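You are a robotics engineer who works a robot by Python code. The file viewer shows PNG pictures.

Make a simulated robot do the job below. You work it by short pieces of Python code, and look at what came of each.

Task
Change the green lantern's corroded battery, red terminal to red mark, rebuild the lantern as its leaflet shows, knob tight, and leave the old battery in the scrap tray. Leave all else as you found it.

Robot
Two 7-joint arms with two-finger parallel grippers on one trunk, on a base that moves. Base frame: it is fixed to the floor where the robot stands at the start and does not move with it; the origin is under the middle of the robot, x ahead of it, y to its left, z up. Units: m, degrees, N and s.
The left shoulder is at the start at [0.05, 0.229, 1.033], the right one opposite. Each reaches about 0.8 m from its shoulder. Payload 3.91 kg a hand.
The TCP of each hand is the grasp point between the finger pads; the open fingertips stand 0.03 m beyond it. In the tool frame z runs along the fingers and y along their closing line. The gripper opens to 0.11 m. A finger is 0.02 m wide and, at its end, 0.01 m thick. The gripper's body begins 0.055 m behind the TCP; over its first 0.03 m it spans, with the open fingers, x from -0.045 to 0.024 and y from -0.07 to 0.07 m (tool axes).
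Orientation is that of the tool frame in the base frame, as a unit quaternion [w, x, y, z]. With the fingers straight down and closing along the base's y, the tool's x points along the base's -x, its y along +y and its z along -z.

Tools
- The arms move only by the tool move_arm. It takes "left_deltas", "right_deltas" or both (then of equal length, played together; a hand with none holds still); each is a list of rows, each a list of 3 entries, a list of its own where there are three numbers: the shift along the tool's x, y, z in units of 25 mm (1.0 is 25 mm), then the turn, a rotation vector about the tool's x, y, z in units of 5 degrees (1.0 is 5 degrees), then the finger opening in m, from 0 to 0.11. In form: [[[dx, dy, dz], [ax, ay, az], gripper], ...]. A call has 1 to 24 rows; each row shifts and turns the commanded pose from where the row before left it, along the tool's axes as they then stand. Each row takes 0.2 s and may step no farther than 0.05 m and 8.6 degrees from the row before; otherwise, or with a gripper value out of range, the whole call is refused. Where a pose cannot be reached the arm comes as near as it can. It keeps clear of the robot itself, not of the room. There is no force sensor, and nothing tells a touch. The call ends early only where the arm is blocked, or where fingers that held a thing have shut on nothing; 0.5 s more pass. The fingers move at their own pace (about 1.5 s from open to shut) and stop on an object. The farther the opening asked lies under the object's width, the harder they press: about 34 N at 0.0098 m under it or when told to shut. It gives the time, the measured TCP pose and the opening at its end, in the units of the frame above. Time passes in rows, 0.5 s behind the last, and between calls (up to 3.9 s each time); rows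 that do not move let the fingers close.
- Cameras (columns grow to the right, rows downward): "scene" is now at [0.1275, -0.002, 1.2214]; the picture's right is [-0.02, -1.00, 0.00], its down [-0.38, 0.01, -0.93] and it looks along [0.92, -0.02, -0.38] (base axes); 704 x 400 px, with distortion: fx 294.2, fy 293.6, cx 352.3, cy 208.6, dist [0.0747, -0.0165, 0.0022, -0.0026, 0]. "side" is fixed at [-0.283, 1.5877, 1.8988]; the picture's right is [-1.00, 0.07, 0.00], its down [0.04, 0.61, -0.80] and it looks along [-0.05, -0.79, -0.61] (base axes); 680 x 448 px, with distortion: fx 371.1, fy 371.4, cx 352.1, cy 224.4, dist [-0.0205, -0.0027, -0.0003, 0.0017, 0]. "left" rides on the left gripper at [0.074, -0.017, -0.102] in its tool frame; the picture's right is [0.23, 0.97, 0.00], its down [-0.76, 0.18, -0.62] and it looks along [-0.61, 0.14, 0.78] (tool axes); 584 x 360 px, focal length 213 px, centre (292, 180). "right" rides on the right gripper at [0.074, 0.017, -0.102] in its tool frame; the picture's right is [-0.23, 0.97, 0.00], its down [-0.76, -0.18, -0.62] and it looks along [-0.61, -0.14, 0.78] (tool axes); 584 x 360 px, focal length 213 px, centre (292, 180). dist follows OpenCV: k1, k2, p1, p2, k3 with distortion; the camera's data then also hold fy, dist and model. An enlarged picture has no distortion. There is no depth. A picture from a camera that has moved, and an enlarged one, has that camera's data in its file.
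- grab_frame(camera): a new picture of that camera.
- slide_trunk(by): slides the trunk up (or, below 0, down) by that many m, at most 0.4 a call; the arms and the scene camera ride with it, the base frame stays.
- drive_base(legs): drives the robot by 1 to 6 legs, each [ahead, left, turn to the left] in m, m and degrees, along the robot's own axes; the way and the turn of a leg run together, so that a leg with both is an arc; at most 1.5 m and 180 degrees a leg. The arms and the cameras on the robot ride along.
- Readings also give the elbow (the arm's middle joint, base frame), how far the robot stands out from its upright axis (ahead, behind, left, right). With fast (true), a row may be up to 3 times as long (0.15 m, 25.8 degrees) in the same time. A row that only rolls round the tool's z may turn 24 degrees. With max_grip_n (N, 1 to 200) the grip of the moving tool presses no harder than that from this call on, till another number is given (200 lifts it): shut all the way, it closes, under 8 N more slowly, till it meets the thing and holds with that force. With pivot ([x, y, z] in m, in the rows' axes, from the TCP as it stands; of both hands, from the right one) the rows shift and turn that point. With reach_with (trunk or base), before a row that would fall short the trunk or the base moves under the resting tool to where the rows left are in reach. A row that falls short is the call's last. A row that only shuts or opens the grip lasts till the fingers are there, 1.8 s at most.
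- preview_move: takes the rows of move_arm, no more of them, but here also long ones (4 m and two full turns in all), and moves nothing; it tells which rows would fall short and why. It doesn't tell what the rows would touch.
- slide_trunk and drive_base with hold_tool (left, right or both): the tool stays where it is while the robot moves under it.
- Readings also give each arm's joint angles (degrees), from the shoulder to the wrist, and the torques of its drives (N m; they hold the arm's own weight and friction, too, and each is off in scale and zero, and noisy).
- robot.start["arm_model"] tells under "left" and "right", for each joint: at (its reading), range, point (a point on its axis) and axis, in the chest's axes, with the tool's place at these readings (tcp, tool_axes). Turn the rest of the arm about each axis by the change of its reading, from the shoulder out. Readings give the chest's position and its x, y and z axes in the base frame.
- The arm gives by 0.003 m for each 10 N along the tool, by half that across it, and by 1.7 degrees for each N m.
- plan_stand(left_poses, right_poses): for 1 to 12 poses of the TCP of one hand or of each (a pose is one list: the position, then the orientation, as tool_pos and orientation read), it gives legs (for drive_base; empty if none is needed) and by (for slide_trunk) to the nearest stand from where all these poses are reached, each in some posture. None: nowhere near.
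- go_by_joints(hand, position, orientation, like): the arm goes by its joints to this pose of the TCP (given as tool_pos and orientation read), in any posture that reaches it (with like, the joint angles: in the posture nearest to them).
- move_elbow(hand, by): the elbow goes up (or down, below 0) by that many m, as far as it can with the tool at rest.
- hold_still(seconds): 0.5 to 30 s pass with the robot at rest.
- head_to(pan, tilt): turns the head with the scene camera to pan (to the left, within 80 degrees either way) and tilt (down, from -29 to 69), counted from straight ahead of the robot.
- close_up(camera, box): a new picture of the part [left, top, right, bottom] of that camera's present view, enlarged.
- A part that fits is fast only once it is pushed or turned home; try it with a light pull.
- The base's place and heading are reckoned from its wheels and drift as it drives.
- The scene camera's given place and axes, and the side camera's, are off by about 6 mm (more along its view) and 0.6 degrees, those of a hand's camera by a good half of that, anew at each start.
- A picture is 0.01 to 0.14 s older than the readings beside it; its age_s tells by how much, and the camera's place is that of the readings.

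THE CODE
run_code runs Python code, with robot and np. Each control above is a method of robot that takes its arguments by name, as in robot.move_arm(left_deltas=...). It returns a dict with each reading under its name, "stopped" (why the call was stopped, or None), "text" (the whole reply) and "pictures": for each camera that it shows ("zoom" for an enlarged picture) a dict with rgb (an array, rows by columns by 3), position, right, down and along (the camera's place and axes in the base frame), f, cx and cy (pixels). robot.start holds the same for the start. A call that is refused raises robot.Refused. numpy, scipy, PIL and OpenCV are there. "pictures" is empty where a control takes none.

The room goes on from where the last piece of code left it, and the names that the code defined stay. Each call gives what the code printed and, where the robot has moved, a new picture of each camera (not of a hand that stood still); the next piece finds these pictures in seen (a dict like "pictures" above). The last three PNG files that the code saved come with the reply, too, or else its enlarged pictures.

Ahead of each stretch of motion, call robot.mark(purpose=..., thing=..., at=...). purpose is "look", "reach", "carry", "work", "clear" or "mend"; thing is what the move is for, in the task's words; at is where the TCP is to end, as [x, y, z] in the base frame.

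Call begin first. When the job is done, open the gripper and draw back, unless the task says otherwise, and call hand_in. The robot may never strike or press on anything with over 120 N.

Request:
begin()

```text
The code runs in /workdir/runs/start0.
time: 0.0
left_tool_pos: [0.4658, 0.0738, 1.0547]
left_orientation: [-0.001, 0.001, 1.0, 0.0]
left_opening: 0.1101
left_joint angles: [110.7, 20.5, -80.6, 80.5, -72.7, 109.0, -115.4]
left_joint torques: [14.73, 0.0, 5.7, -1.86, 0.02, 0.07, 0.01]
left_elbow: [0.3283, 0.3183, 1.141]
right_tool_pos: [0.3972, -0.271, 0.9892]
right_orientation: [0.001, 0.0, 1.0, 0.0]
right_opening: 0.11
right_joint angles: [91.8, 58.1, -64.0, 111.0, -78.4, 115.2, -124.3]
right_joint torques: [11.18, -0.96, 5.15, -0.5, 0.02, 0.09, 0.02]
right_elbow: [0.229, -0.4838, 1.049]
trunk travel left (down, up): [-0.253, 0.25]
robot x, y, heading: [0.001, -0.0, 0.0]
stands out: [0.511, 0.295, 0.385, 0.553]
chest position: [-0.0012, 0.0007, 1.0323]
chest axes: [[1.0, 0.0, 0.0], [0.0, 1.0, 0.0], [0.0, 0.0, 1.0]]
head pan, tilt: [-1.2, 22.3]
at 0 s; pictures: scene, right, left, side
```

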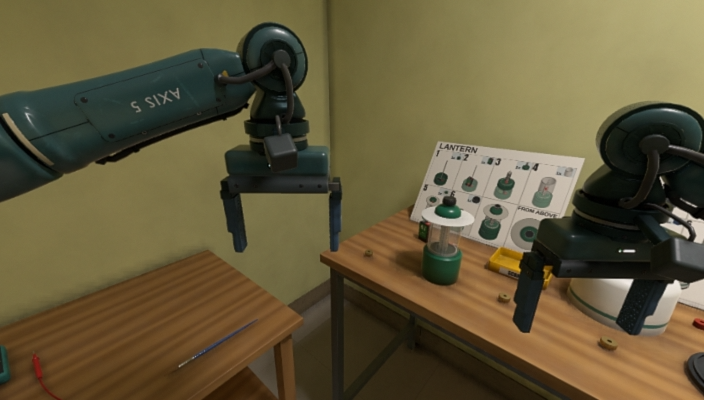

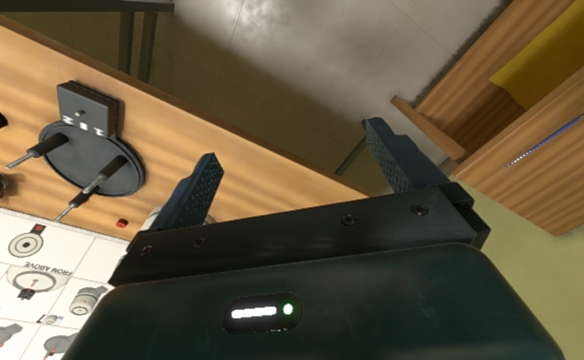

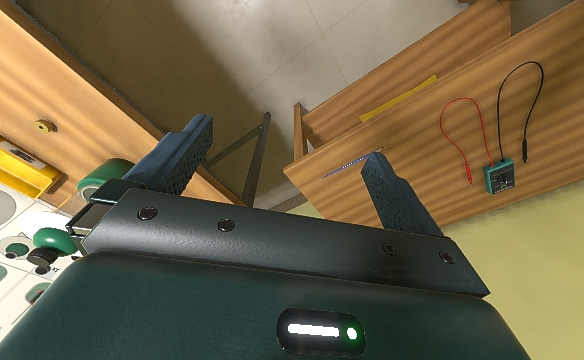

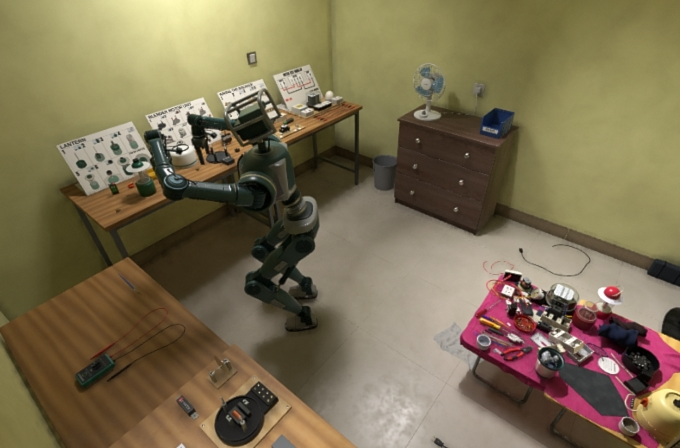

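```python
from PIL import Image
import cv2
print(robot.start.keys())
print(robot.start['arm_model'])
def save(p,name,scale=1):
    im=Image.fromarray(p['rgb'])
    if scale!=1: im=im.resize((int(im.width*scale),int(im.height*scale)),Image.LANCZOS)
    im.save(name)
r=robot.close_up(camera='scene',box=[400,130,600,290])
print(r['text']); z=r['pictures']['zoom']; print({k:v for k,v in z.items() if k!='rgb'}, z['rgb'].shape)
save(z,'a.png')
r=robot.close_up(camera='side',box=[50,110,190,220])
z=r['pictures']['zoom'];save(z,'b.png')
print({k:v for k,v in z.items() if k!='rgb'}, z['rgb'].shape)
```

```text
dict_keys(['stopped', 'text', 'time', 'left_tool_pos', 'left_orientation', 'left_opening', 'left_joint angles', 'left_joint torques', 'left_elbow', 'right_tool_pos', 'right_orientation', 'right_opening', 'right_joint angles', 'right_joint torques', 'right_elbow', 'trunk travel left (down, up)', 'robot x, y, heading', 'stands out', 'chest position', 'chest axes', 'head pan, tilt', 'pictures', 'arm_model'])
{'left': {'at': [110.72, 20.53, -80.59, 80.52, -72.68, 109.03, -115.42], 'range': [[-66.0, 170.0], [-23.0, 147.0], [-147.0, 147.0], [2.0, 144.0], [-164.0, 164.0], [-115.0, 115.0], [-172.0, 172.0]], 'point': [[0.05, 0.1646, 0.0], [0.05, 0.229, 0.0], [0.1315, 0.2616, 0.0308], [0.3269, 0.3192, 0.1082], [0.3823, 0.2472, 0.1452], [0.4651, 0.0731, 0.2117], [0.4651, 0.0731, 0.1567]], 'axis': [[0.0, -1.0, 0.0], [-0.3538, 0.0, 0.9353], [-0.8759, -0.3506, -0.3313], [0.4027, -0.1531, -0.9024], [-0.4063, 0.8536, -0.3261], [0.9029, 0.4298, 0.0], [0.0, 0.0, 1.0]], 'slides': [False, False, False, False, False, False, False], 'tcp': [0.4651, 0.0731, 0.0217], 'tool_axes': [[-1.0, -0.0005, 0.0], [-0.0005, 1.0, 0.0], [0.0, 0.0, -1.0]]}, 'right': {'at': [91.84, 58.11, -64.04, 110.99, -78.44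, 115.16, -124.33], 'range': [[-66.0, 170.0], [-23.0, 147.0], [-147.0, 147.0], [2.0, 144.0], [-164.0, 164.0], [-115.0, 115.0], [-172.0, 172.0]], 'point': [[0.05, -0.1646, 0.0], [0.05, -0.229, 0.0], [0.0991, -0.308, 0.0016], [0.2287, -0.4827, 0.0145], [0.2929, -0.4234, 0.059], [0.3969, -0.2709, 0.1457], [0.3969, -0.2709, 0.0907]], 'axis': [[0.0, -1.0, 0.0], [0.0322, 0.0, -0.9995], [0.528, -0.8491, 0.017], [-0.4004, -0.2312, 0.8867], [0.5102, 0.7475, 0.4253], [-0.826, 0.5637, 0.0001], [0.0, 0.0002, -1.0]], 'slides': [False, False, False, False, False, False, False], 'tcp': [0.3969, -0.2709, -0.0443], 'tool_axes': [[-1.0, -0.0004, 0.0], [-0.0004, 1.0, 0.0002], [0.0, 0.0002, -1.0]]}}
2.49 times; it has an f, cx and cy of its own
{'position': array([ 0.1275, -0.002 ,  1.2214]), 'right': array([-0.0207, -0.9998,  0.    ]), 'down': array([-0.3796,  0.0078, -0.9251]), 'along': array([ 0.9249, -0.0191, -0.3796]), 'f': 732.7, 'cx': -4.9, 'cy': 195.2, 'age_s': 0.03} (397, 704, 3)
{'position': array([-0.283 ,  1.5877,  1.8988]), 'right': array([-0.9977,  0.0682,  0.    ]), 'down': array([ 0.0414,  0.6052, -0.795 ]), 'along': array([-0.0542, -0.7932, -0.6066]), 'f': 1485.3, 'cx': 1284.7, 'cy': 466.7, 'age_s': 0.066} (449, 680, 3)
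at 0 s; pictures: a.png, b.png
```

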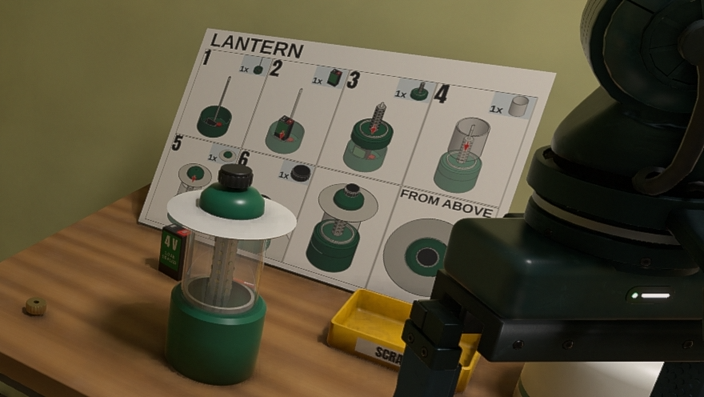

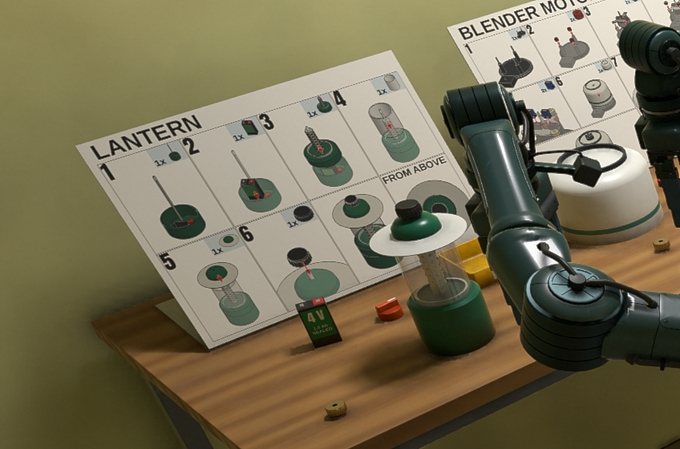

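```python
def cu(cam,box,name=None):
    r=robot.close_up(camera=cam,box=box); z=r['pictures']['zoom']
    if name: save(z,name)
    return z
z1=cu('scene',[425,140,510,195],'a.png')
z2=cu('scene',[485,150,570,210],'b.png')
z3=cu('scene',[400,185,500,290],'c.png')
```

```text
at 0 s; pictures: a.png, b.png, c.png
```

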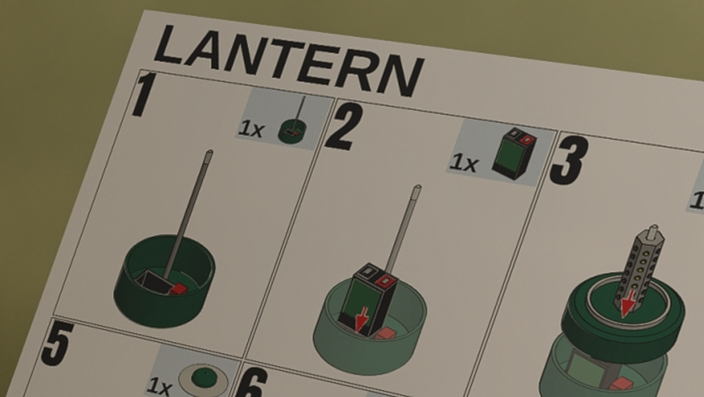

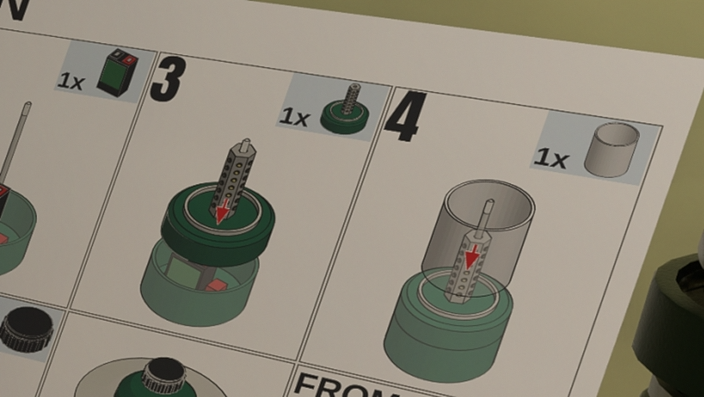

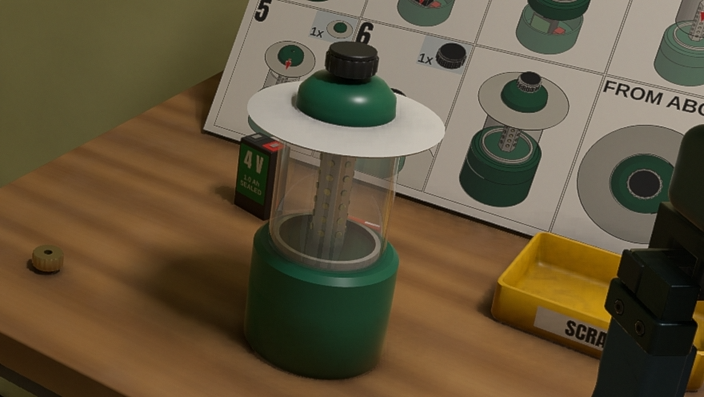

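```python
s1=cu('side',[65,125,145,175],'a.png')
s2=cu('side',[75,155,160,210],'b.png')
s3=cu('side',[120,60,370,230],'c.png')
```

```text
at 0 s; pictures: a.png, b.png, c.png
```

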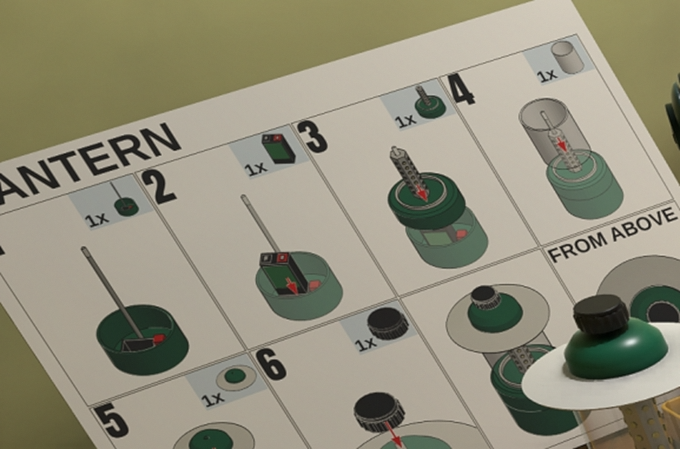

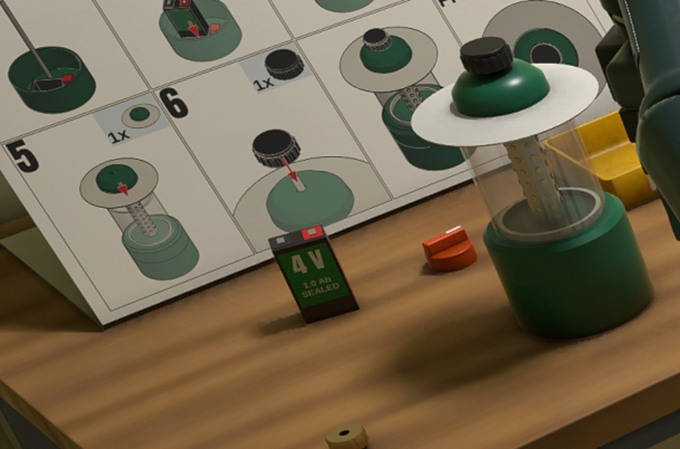

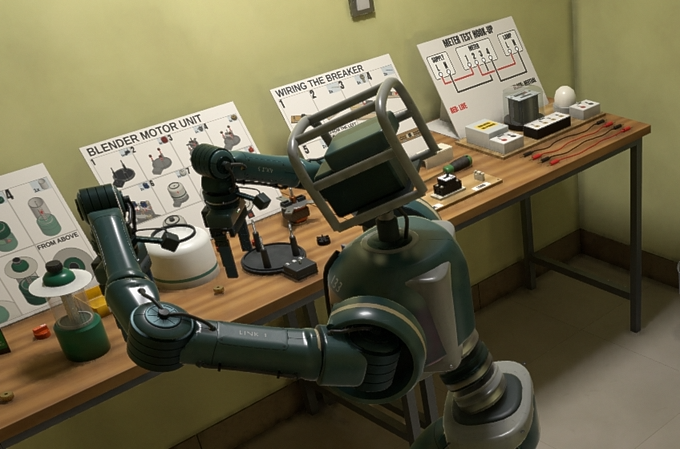

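```python
np.set_printoptions(precision=4,suppress=True)
def ray(p,u,v):
    if 'dist' in p and p.get('dist') is not None:
        K=np.array([[p['f'],0,p['cx']],[0,p.get('fy',p['f']),p['cy']],[0,0,1.]])
        x,y=cv2.undistortPoints(np.array([[[u,v]]],float),K,np.array(p['dist'],float))[0,0]
    else:
        x=(u-p['cx'])/p['f']; y=(v-p['cy'])/p.get('fy',p['f'])
    d=np.array(p['right'])*x+np.array(p['down'])*y+np.array(p['along'])
    return np.array(p['position'],float),d/np.linalg.norm(d)
def proj(p,X):
    X=np.atleast_2d(X)-np.array(p['position'])
    c=np.stack([X@np.array(p['right']),X@np.array(p['down']),X@np.array(p['along'])],1)
    if 'dist' in p and p.get('dist') is not None:
        K=np.array([[p['f'],0,p['cx']],[0,p.get('fy',p['f']),p['cy']],[0,0,1.]])
        return cv2.projectPoints(c,np.zeros(3),np.zeros(3),K,np.array(p['dist'],float))[0][:,0]
    return np.stack([c[:,0]/c[:,2]*p['f']+p['cx'],c[:,1]/c[:,2]*p.get('fy',p['f'])+p['cy']],1)
def tri(*obs):
    A=np.zeros((3,3));b=np.zeros(3);rs=[]
    for p,u,v in obs:
        o,d=ray(p,u,v);M=np.eye(3)-np.outer(d,d);A+=M;b+=M@o;rs.append((o,d))
    X=np.linalg.solve(A,b)
    return X,[float(np.linalg.norm(np.cross(X-o,d))) for o,d in rs]
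def onz(p,u,v,z):
    o,d=ray(p,u,v);return o+d*(z-o[2])/d[2]
print('knob top',tri((z3,352,50),(s2,484,47)))
print('batt red',tri((z3,271,146),(s2,313,233)))
print('brass nut',tri((z3,48,252),(s2,345,433)))
print({k:v for k,v in robot.start['pictures']['scene'].items() if k!='rgb'})
print({k:v for k,v in robot.start['pictures']['left'].items() if k!='rgb'})
S0=robot.start['pictures']['scene'];D0=robot.start['pictures']['side']
print('table corner',tri((S0,320,256),(D0,105,227)))
```

```text
knob top (array([ 0.7372, -0.2299,  0.9958]), [0.0014299778353303147, 0.001429977835330153])
batt red (array([ 0.9091, -0.2403,  0.8519]), [0.0004733042658134903, 0.00047330426581312457])
brass nut (array([ 0.8312, -0.0617,  0.8028]), [0.001837571042792525, 0.0018375710427923568])
{'position': array([ 0.1275, -0.002 ,  1.2214]), 'right': array([-0.0207, -0.9998,  0.    ]), 'down': array([-0.3796,  0.0078, -0.9251]), 'along': array([ 0.9249, -0.0191, -0.3796]), 'f': 294.2, 'cx': 352.3, 'cy': 208.6, 'fy': 293.6, 'dist': array([ 0.0747, -0.0165,  0.0022, -0.0026,  0.    ]), 'model': 'radial', 'age_s': 0.03}
{'position': array([0.3911, 0.0565, 1.1569]), 'right': array([-0.2278,  0.9737,  0.0011]), 'down': array([0.761 , 0.1773, 0.6241]), 'along': array([ 0.6075,  0.143 , -0.7813]), 'f': 212.6, 'cx': 292.0, 'cy': 180.0, 'age_s': 0.027}
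table corner (array([0.8405, 0.0731, 0.7872]), [0.0006270643468042398, 0.0006270643468042966])
at 0 s; pictures: none, as the robot has not moved
```

```python
zt=0.79
def topview(p,z,xr,yr,res=0.001):
    xs=np.arange(xr[1],xr[0],-res);ys=np.arange(yr[1],yr[0],-res)
    X,Y=np.meshgrid(xs,ys,indexing='ij')
    P=np.stack([X.ravel(),Y.ravel(),np.full(X.size,z)],1)
    uv=proj(p,P).reshape(X.shape+(2,)).astype(np.float32)
    im=cv2.remap(p['rgb'],uv[...,0],uv[...,1],cv2.INTER_CUBIC)
    return im
def grid(im,xr,yr,res,step=0.1):
    im=im.copy()
    for x in np.arange(np.ceil(xr[0]/step)*step,xr[1],step):
        r=int((xr[1]-x)/res);cv2.line(im,(0,r),(im.shape[1],r),(255,255,255),1);cv2.putText(im,'%.2f'%x,(2,r-2),0,0.4,(255,255,0))
    for y in np.arange(np.ceil(yr[0]/step)*step,yr[1],step):
        c=int((yr[1]-y)/res);cv2.line(im,(c,0),(c,im.shape[0]),(255,255,255),1);cv2.putText(im,'%.2f'%y,(c+2,12),0,0.4,(255,255,0))
    return im
xr=(0.1,1.3);yr=(-0.9,0.5)
Image.fromarray(grid(topview(S0,zt,xr,yr,0.0015),xr,yr,0.0015)).save('a.png')
xr=(-0.8,1.5);yr=(-1.4,1.4)
Image.fromarray(grid(topview(D0,zt,xr,yr,0.003),xr,yr,0.003,0.2)).save('b.png')
z4=cu('scene',[300,180,704,400],'c.png')
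```

```text
at 0 s; pictures: a.png, b.png, c.png
```

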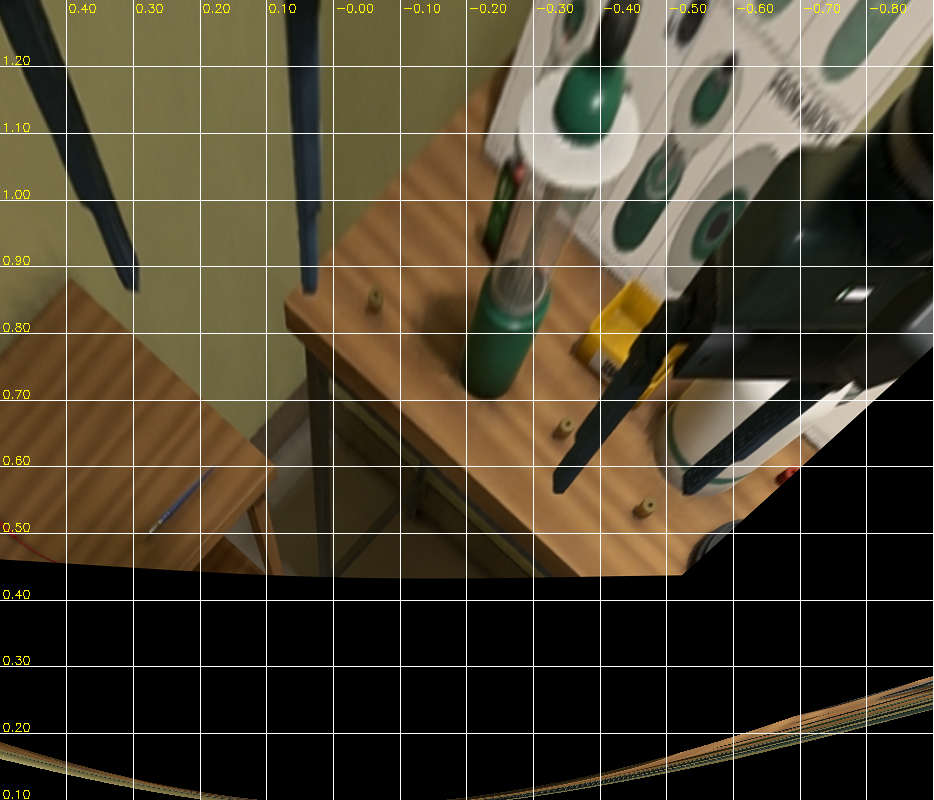

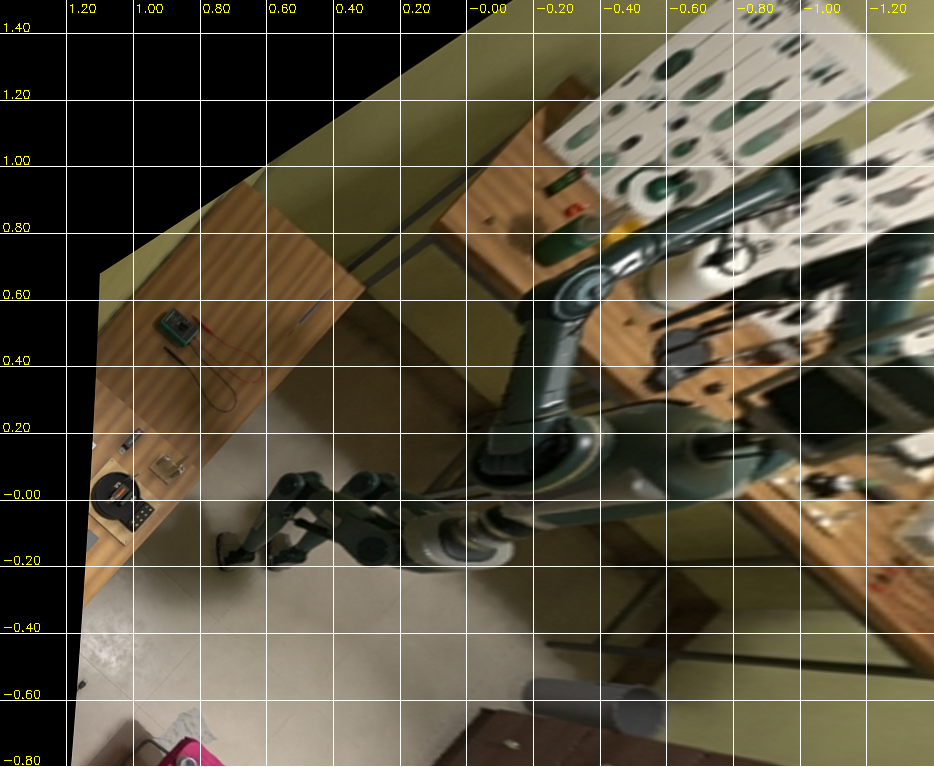

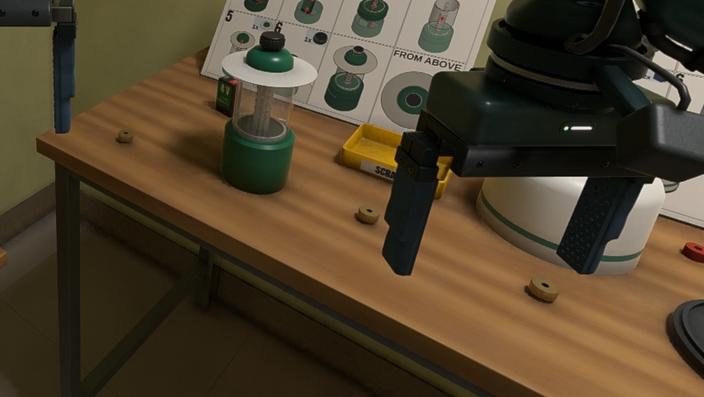

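```python
from scipy.spatial.transform import Rotation as Rot, Slerp
from scipy.optimize import least_squares
AM=robot.start['arm_model']
def fk(hand,q,full=False):
    m=AM[hand];R=np.eye(3);t=np.zeros(3);pts=[]
    for i in range(7):
        a=np.array(m['axis'][i]);a=a/np.linalg.norm(a);p=np.array(m['point'][i])
        pts.append(R@p+t)
        Ri=Rot.from_rotvec(a*np.radians(q[i]-m['at'][i])).as_matrix()
        t=t+R@(p-Ri@p);R=R@Ri
    P=R@np.array(m['tcp'])+t;Rt=R@np.array(m['tool_axes']).T
    return (P,Rt,pts) if full else (P,Rt)
print(fk('left',robot.start['left_joint angles']))
print('left table corner',tri((S0,303,319),(D0,128,257)))
print('left table far corner',tri((S0,208,250),(D0,0,329)))
for uv in [(320,256),(420,313),(572,399)]: print(onz(S0,*uv,0.79))
for uv in [(105,227),(363,106)]: print(onz(D0,*uv,0.79))
zl=tri((S0,303,319),(D0,128,257))[0][2]
for uv in [(128,257),(228,345)]: print(onz(D0,*uv,zl))
print(z3['f'],s2['f'])
d=(np.array([0.737,-0.23,0.83])-z3['position'])@z3['along'];print(d)
s4=cu('side',[200,140,360,350],'a.png')
```

```text
(array([0.4652, 0.0729, 0.0215]), array([[-1.    , -0.0008,  0.0001],
       [-0.0008,  1.    , -0.0001],
       [-0.0001, -0.0001, -1.    ]]))
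left table corner (array([0.7692, 0.1198, 0.6288]), [0.003164321661814114, 0.0031643216618140305])
left table far corner (array([1.1511, 0.5379, 0.6238]), [0.008693383973706288, 0.008693383973706368])
[0.8348 0.0726 0.79  ]
[ 0.6098 -0.1515  0.79  ]
[ 0.4355 -0.3324  0.79  ]
[0.8386 0.076  0.79  ]
[-0.5867 -1.5071  0.79  ]
[0.7651 0.1229 0.6288]
[0.1499 0.6812 0.6288]
1117.0 2858.6
0.7166567899999999
at 0 s; pictures: a.png
```

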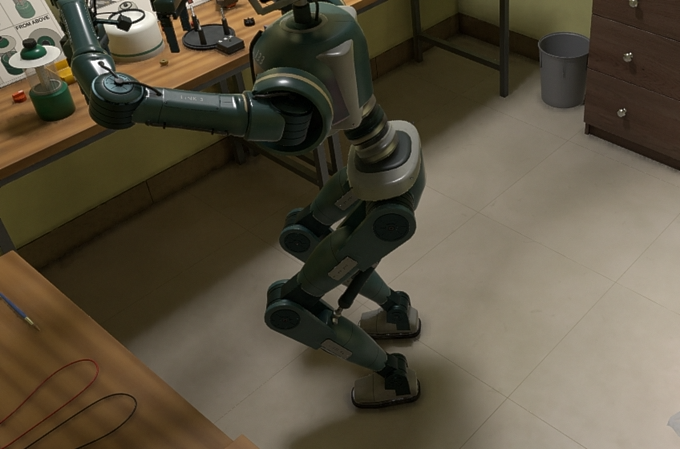

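```python
g1=cu('scene',[190,100,370,265],'a.png')
g2=cu('scene',[490,190,704,345],'b.png')
g3=cu('side',[175,105,235,175],'c.png')
```

```text
at 0 s; pictures: a.png, b.png, c.png
```

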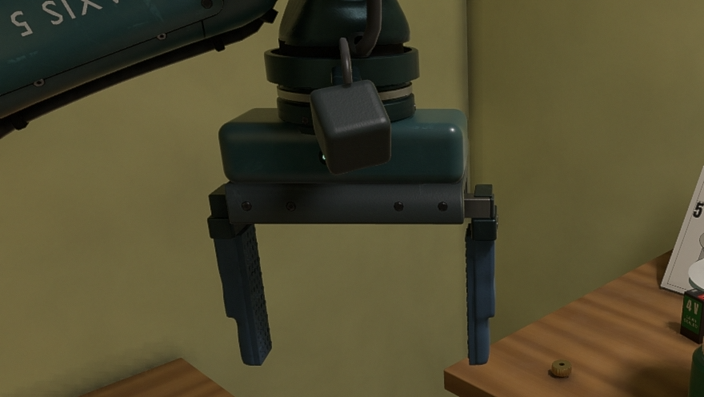

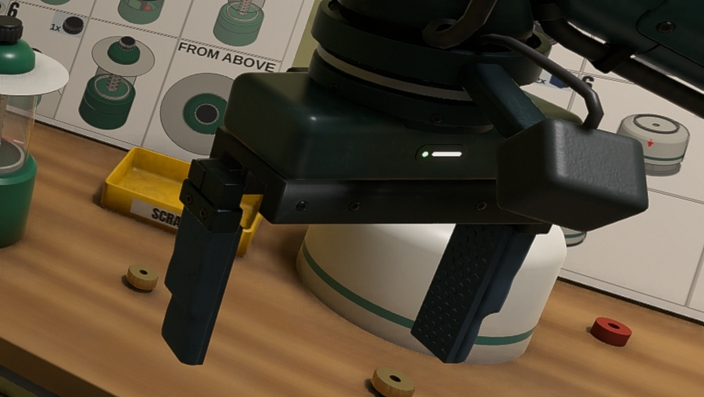

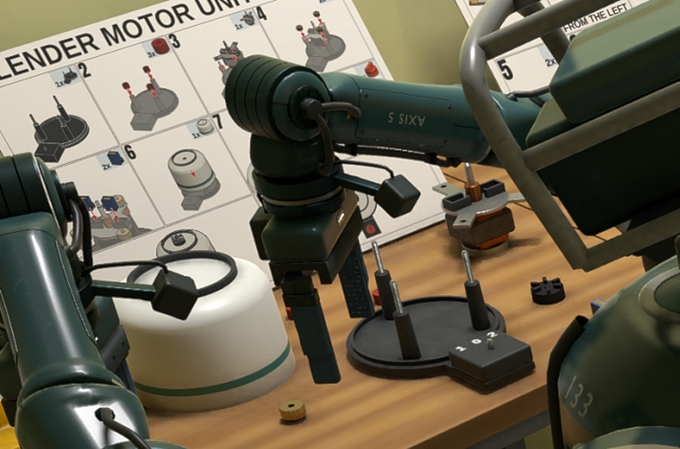

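```python
za=cu('scene',[410,188,485,240],'a.png')
zb=cu('scene',[405,236,480,290],'b.png')
sa=cu('side',[115,150,170,200],'c.png')
print(za['f'],zb['f'],sa['f'],za['rgb'].shape)
def bright(p,g=0.6):
    return (255*(p['rgb']/255.)**g).astype(np.uint8)
Image.fromarray(bright(za)).resize((1408,794),Image.LANCZOS).save('a.png')
Image.fromarray(bright(zb)).resize((1408,794),Image.LANCZOS).save('b.png')
Image.fromarray(bright(sa)).resize((1360,898),Image.LANCZOS).save('c.png')
```

```text
2244.6 2168.9 3286.7 (397, 704, 3)
at 0 s; pictures: a.png, b.png, c.png
```

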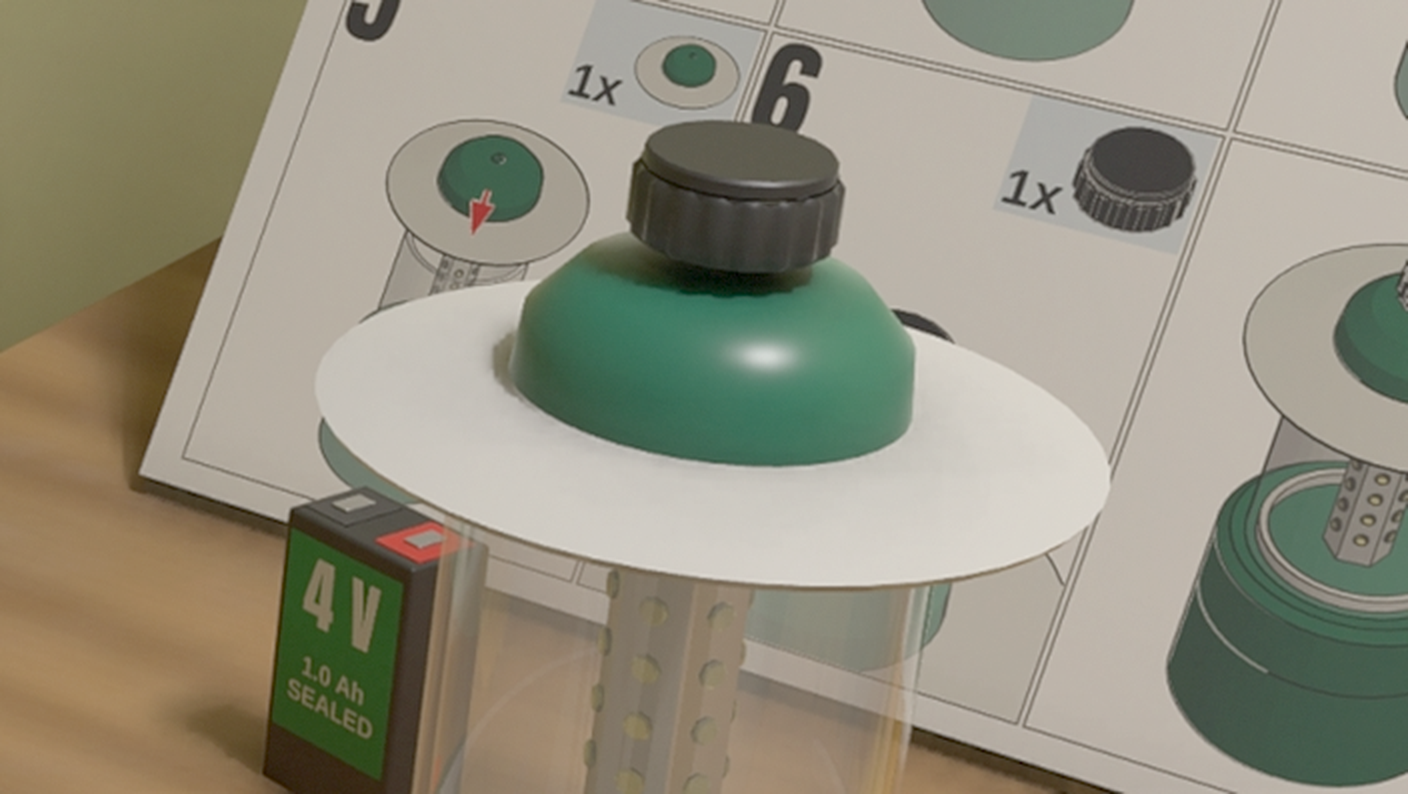

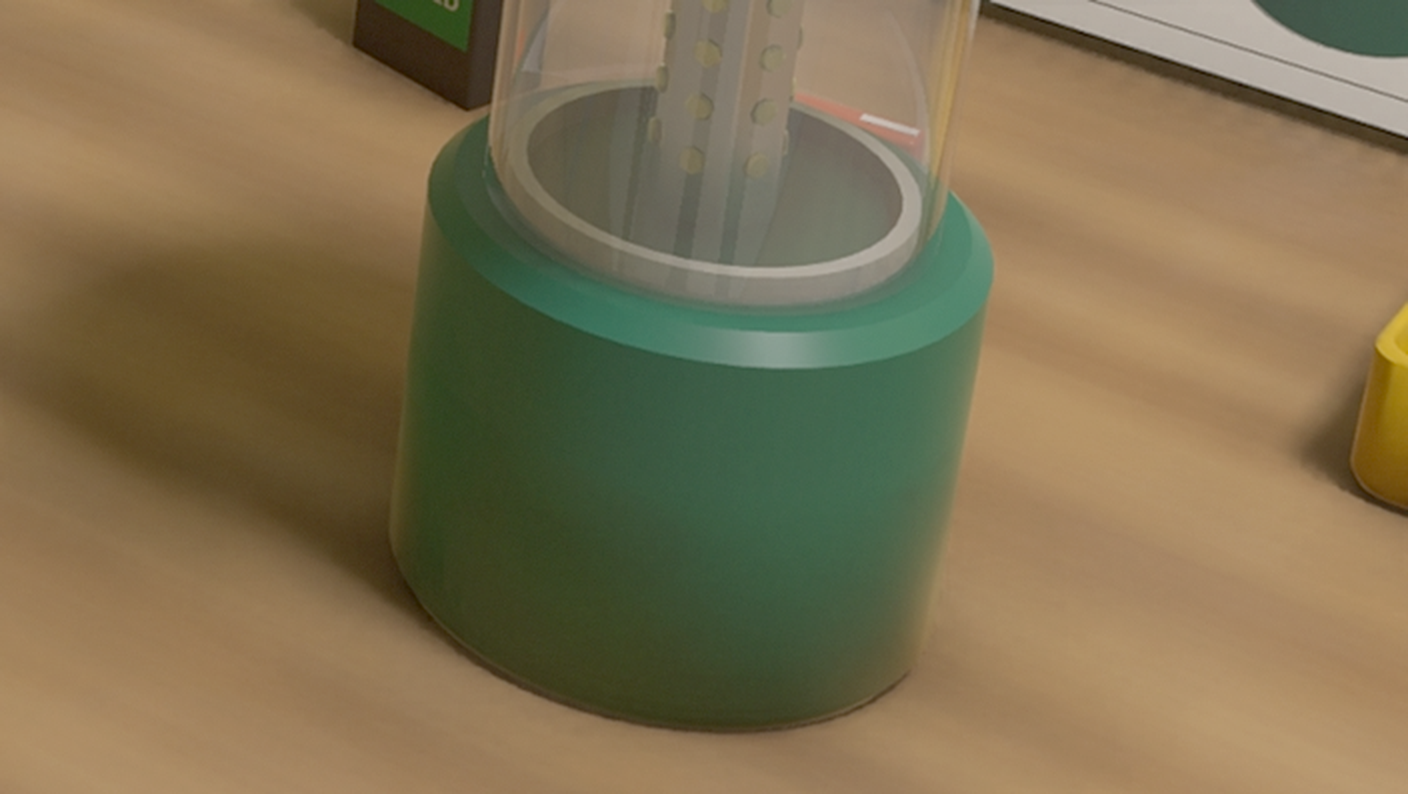

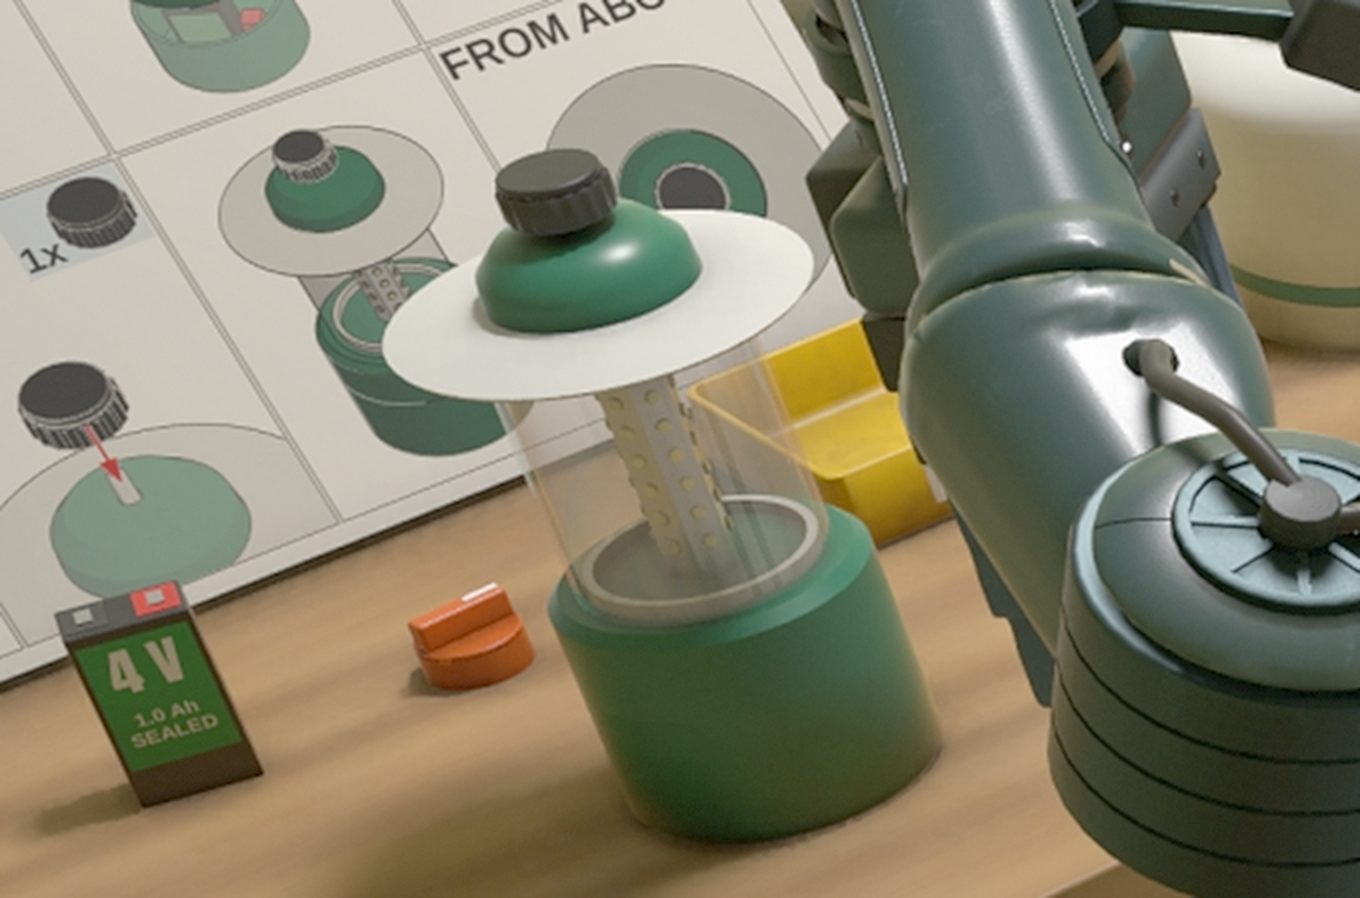

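```python
obs0={'knobtop':[(za,[(645,150),(700,123),(740,121),(800,133),(838,163),(820,183),(760,190),(700,182),(660,166)]),(sa,[(497,183),(520,157),(560,149),(600,165),(585,188),(540,199)])],
'brim':[(za,[(315,385),(350,327),(440,292),(520,281),(960,345),(1050,398),(1110,480),(1060,548),(950,580),(820,586),(650,570),(500,530),(380,470)]),(sa,[(382,345),(420,288),(700,210),(780,225),(814,262),(770,325),(650,380),(520,400),(420,385)])],
'domebase':[(za,[(510,375),(560,420),(650,452),(770,465),(860,455),(910,422)])],
'knobbot':[(za,[(630,225),(680,260),(750,273),(810,265),(836,245)])],
'shoulder':[(zb,[(428,195),(470,265),(560,322),(680,358),(790,368),(900,352),(975,305),(993,265)]),(sa,[(549,610),(590,642),(680,650),(780,622),(850,580),(874,540)])],
'bottom':[(zb,[(392,550),(440,630),(530,690),(640,722),(750,731),(850,713),(908,675)]),(sa,[(640,815),(700,838),(760,841),(850,820),(920,778),(941,740)])],
'ring':[(zb,[(510,155),(560,225),(660,267),(770,280),(870,260),(921,205),(880,140),(600,85)])]}
names=list(obs0)
def res(x):
    out=[]
    for i,n in enumerate(names):
        z,r=x[2+2*i:4+2*i]
        for p,pts in obs0[n]:
            for u,v in pts:
                X=onz(p,u/2,v/2,z+(x[-1] if p is sa else 0)); out.append(np.hypot(X[0]-x[0],X[1]-x[1])-r)
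    return np.array(out)
x0=[0.737,-0.23,0.995,0.015,0.95,0.06,0.96,0.03,0.98,0.016,0.86,0.045,0.79,0.045,0.87,0.03,0]
s=least_squares(res,x0);print(s.x[:2],s.x[-1],np.std(s.fun))
for i,n in enumerate(names):print(n,s.x[2+2*i:4+2*i])
```

```text
[ 0.7377 -0.2299] 0.0015837990853280997 0.0013019609800537467
knobtop [0.9947 0.0149]
brim [0.9524 0.0575]
domebase [0.9577 0.0288]
knobbot [0.9817 0.0145]
shoulder [0.8596 0.0442]
bottom [0.7899 0.043 ]
ring [0.8686 0.0323]
at 0 s; pictures: none, as the robot has not moved
```

```python
HD=np.radians(-42.0)
TU=np.array([np.cos(HD),np.sin(HD),0]);TV=np.array([-np.sin(HD),np.cos(HD),0]);TZ=np.array([0,0,1.])
RT=np.stack([TU,TV,TZ],1)
def W(u,v,z): return RT@np.array([u,v,z])
def T(X): return np.asarray(X)@RT
def ori(yaw,pitch=90):
    # bench frame: fingers point toward 'yaw' (0=+u, 90=+v), 'pitch' below the horizontal; camera side (+x) is up / toward yaw
    y=np.radians(yaw);p=np.radians(pitch)
    h=np.array([np.cos(y),np.sin(y),0]);z=h*np.cos(p)-TZ*np.sin(p);x=h*np.sin(p)+TZ*np.cos(p)
    return RT@np.stack([x,np.cross(z,x),z],1)
def q_of(R):
    q=Rot.from_matrix(R).as_quat();return [q[3],q[0],q[1],q[2]]
def R_of(q): return Rot.from_quat([q[1],q[2],q[3],q[0]]).as_matrix()
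def ik(hand,P,R,cp,cR,q0,w=1e-4):
    rng=np.array(AM[hand]['range']);Pc=cR.T@(P-cp);Rc=cR.T@R
    q0=np.clip(q0,rng[:,0]+1e-3,rng[:,1]-1e-3)
    def f(q):
        p,r=fk(hand,q)
        return np.r_[(p-Pc)*10,Rot.from_matrix(r@Rc.T).as_rotvec()*2,(q-q0)*w]
    s=least_squares(f,q0,bounds=(rng[:,0],rng[:,1]))
    return s.x,np.linalg.norm(s.fun[:6])
print(T([0.7377,-0.2299,0]),T([0.909,-0.2403,0]),T([0.8312,-0.0617,0]),T([0.8386,0.076,0]))
for st in [(0.27,0.23,1.21),(0.25,0.23,1.18)]:
    cp=W(*st);print(st)
    ql=np.array([60,40,-60,90,-60,80,-100.]);qr=np.array([20,30,-40,80,0,20,0.])
    for n,P,R in [('knob',W(.702,.323,1.01),ori(180)),('high',W(.702,.323,1.11),ori(180)),('p1',W(.64,.43,.82),ori(180)),('p2',W(.78,.54,.83),ori(180)),('newb',W(.836,.44,.85),ori(-20,55)),('tray',W(.87,.17,.85),ori(-20,55)),('batt',W(.68,.323,.86),ori(0,55))]:
        q,e=ik('left',P,R,cp,RT,ql if 'p' in n or n in('knob','high') else np.r_[ql[:6],50]);print(n,q.round(),round(e,3))
    for yaw in (45,60,80):
        q,e=ik('right',W(.702,.323,.822),ori(yaw,20),cp,RT,qr);print('hold',yaw,q.round(),round(e,3))
```

```text
[0.7021 0.3228 0.    ] [0.8363 0.4297 0.    ] [0.659  0.5103 0.    ] [0.5723 0.6176 0.    ]
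(0.27, 0.23, 1.21)
knob [  80.   31.  -79.  104.  -97.   97. -108.] 0.0
high [  90.   29.  -73.  102.  -87.  106. -107.] 0.0
p1 [  54.   50.  -85.  111. -120.   77. -116.] 0.0
p2 [  64.   47.  -83.   76. -105.   73. -149.] 0.0
newb [  53.   45.  -74.   89. -134.   47.   32.] 0.0
tray [  67.    1.  -92.   58. -137.   51.   53.] 0.0
batt [  49.   35.  -86.  119. -164.   85.   85.] 0.0
hold 45 [ 41.  19. -93.  91. -36. -34. -91.] 0.0
hold 60 [ 48.  22. -98.  88. -44. -16. -80.] 0.0
hold 80 [ 37.  20. -73.  78. -66.  23. -78.] 0.0
(0.25, 0.23, 1.18)
knob [  84.   29.  -78.   99.  -94.   99. -111.] 0.0
high [  94.   27.  -73.   95.  -85.  108. -110.] 0.0
p1 [  58.   49.  -84.  110. -116.   81. -118.] 0.0
p2 [  67.   45.  -83.   74. -103.   77. -151.] 0.0
newb [  58.   44.  -75.   88. -129.   50.   29.] 0.0
tray [  71.    0.  -93.   55. -131.   51.   49.] 0.0
batt [  53.   34.  -84.  119. -159.   87.   83.] 0.0
hold 45 [ 48.  20. -96.  93. -29. -35. -92.] 0.0
hold 60 [  56.   22. -102.   90.  -38.  -17.  -79.] 0.0
hold 80 [ 41.  20. -74.  79. -67.  24. -73.] 0.0
at 0 s; pictures: none, as the robot has not moved
```

```python
def show(r):
    global last
    last=r
    print('t',r['time'],'stopped',r['stopped'])
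    for h in('left','right'):
        if h+'_tool_pos' in r:
            R=RT.T@R_of(r[h+'_orientation'])
            print(h,'uvz',T(r[h+'_tool_pos']),'x',R[:,0].round(3),'z',R[:,2].round(3),'open',r[h+'_opening'],'\n   q',r[h+'_joint angles'],'tau',r[h+'_joint torques'])
    print('base',r.get('robot x, y, heading'),'chest',r.get('chest position'))
tgt=W(0.27,0.23,0)
robot.mark(purpose='reach',thing='green lantern',at=list(map(float,tgt+W(0.466,0.074,1.235))))
r=robot.slide_trunk(by=0.18);show(r)
th=HD;k=np.sin(th/2)/(th/2)
al=Rot.from_rotvec([0,0,-th/2]).apply(tgt)/k
r=robot.drive_base(legs=[[float(al[0]),float(al[1]),-42.0]]);show(r)
r=robot.head_to(pan=14,tilt=52);print(r['text']);last=r
```

```text
t 2.8 stopped None
left uvz [0.2961 0.3661 1.2341] x [-0.744 -0.668  0.002] z [-0.001 -0.001 -1.   ] open 0.1101 
   q [110.7, 20.5, -80.6, 80.6, -72.7, 109.0, -115.4] tau [15.18, -0.36, 6.0, -2.17, 0.1, 0.15, 0.08]
right uvz [0.4754 0.0641 1.1682] x [-0.743 -0.669 -0.002] z [ 0.001  0.001 -1.   ] open 0.11 
   q [91.8, 58.1, -63.9, 111.0, -78.4, 115.2, -124.3] tau [11.54, -1.49, 5.46, -0.88, 0.08, 0.18, 0.07]
base [0.001, -0.0, 0.0] chest [0.0009, 0.0001, 1.2135]
t 5.5 stopped None
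left uvz [0.7309 0.2819 1.2357] x [-1.     0.021  0.   ] z [ 0.  0. -1.] open 0.1101 
   q [110.8, 20.5, -80.5, 80.5, -72.6, 109.1, -115.4] tau [14.84, 0.43, 5.69, -2.13, 0.02, 0.07, 0.02]
right uvz [ 0.6554 -0.0601  1.1687] x [-1.     0.023 -0.002] z [ 0.002  0.001 -1.   ] open 0.11 
   q [91.8, 58.0, -63.9, 111.0, -78.4, 115.3, -124.3] tau [11.21, -1.44, 5.16, -0.84, 0.04, 0.13, 0.02]
base [0.3469, -0.0141, -43.3] chest [0.3427, -0.015, 1.212]
time: 6.8
left_tool_pos: [0.732, -0.2796, 1.2359]
left_orientation: [0.0, 0.369, 0.929, 0.0]
left_opening: 0.1101
left_joint angles: [110.8, 20.5, -80.5, 80.5, -72.6, 109.1, -115.4]
left_joint torques: [14.86, -0.21, 5.8, -2.0, 0.0, 0.07, 0.03]
left_elbow: [0.8017, -0.0077, 1.3232]
right_tool_pos: [0.4469, -0.4831, 1.1689]
right_orientation: [0.001, 0.369, 0.929, 0.0]
right_opening: 0.11
right_joint angles: [91.8, 58.0, -63.9, 111.0, -78.4, 115.3, -124.3]
right_joint torques: [11.18, -0.85, 5.22, -0.76, 0.01, 0.1, 0.0]
right_elbow: [0.1786, -0.522, 1.2255]
trunk travel left (down, up): [-0.433, 0.07]
robot x, y, heading: [0.3473, -0.0143, -43.3]
stands out: [0.51, 0.295, 0.385, 0.553]
chest position: [0.3429, -0.0149, 1.2121]
chest axes: [[0.728, -0.6856, 0.0], [0.6856, 0.728, 0.0], [0.0, 0.0, 1.0]]
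head pan, tilt: [14.0, 51.9]
at 7 s; pictures: scene, right, left, side
```

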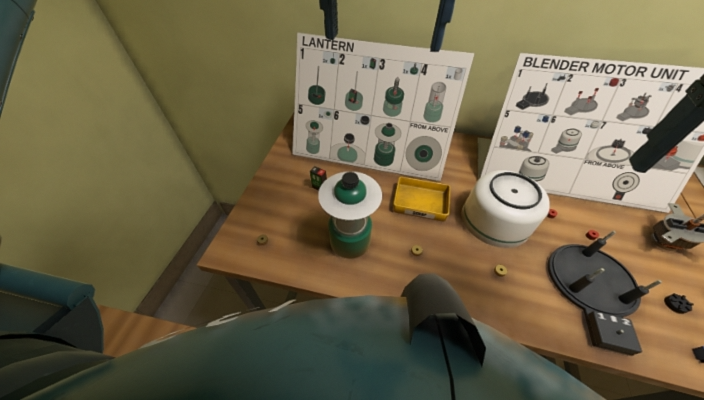

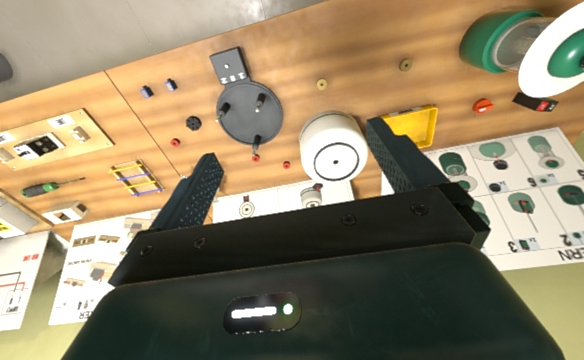

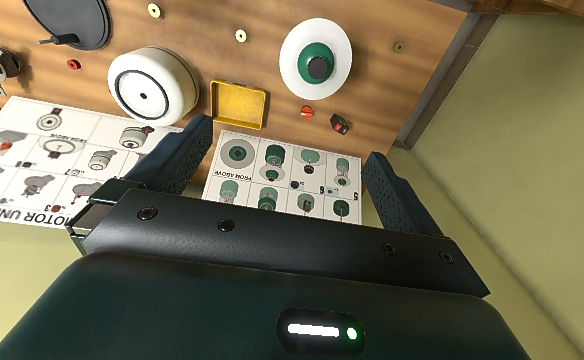

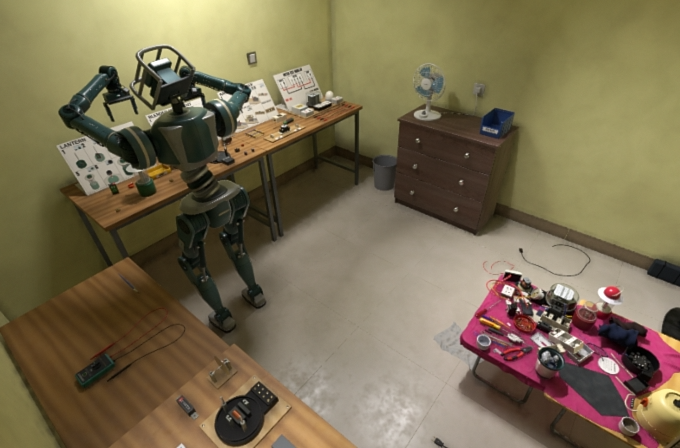

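```python
P1=dict(seen);st1=last
def sv(p,name,s=2,g=0.7):
    im=Image.fromarray(bright(p,g));im.resize((im.width*s,im.height*s),Image.LANCZOS).save(name)
a=cu('scene',[285,60,475,175]);sv(a,'a.png')
c1=cu('scene',[290,160,410,265]);sv(c1,'b.png')
l1=cu('left',[225,10,415,140]);sv(l1,'c.png')
```

```text
at 7 s; pictures: a.png, b.png, c.png
```

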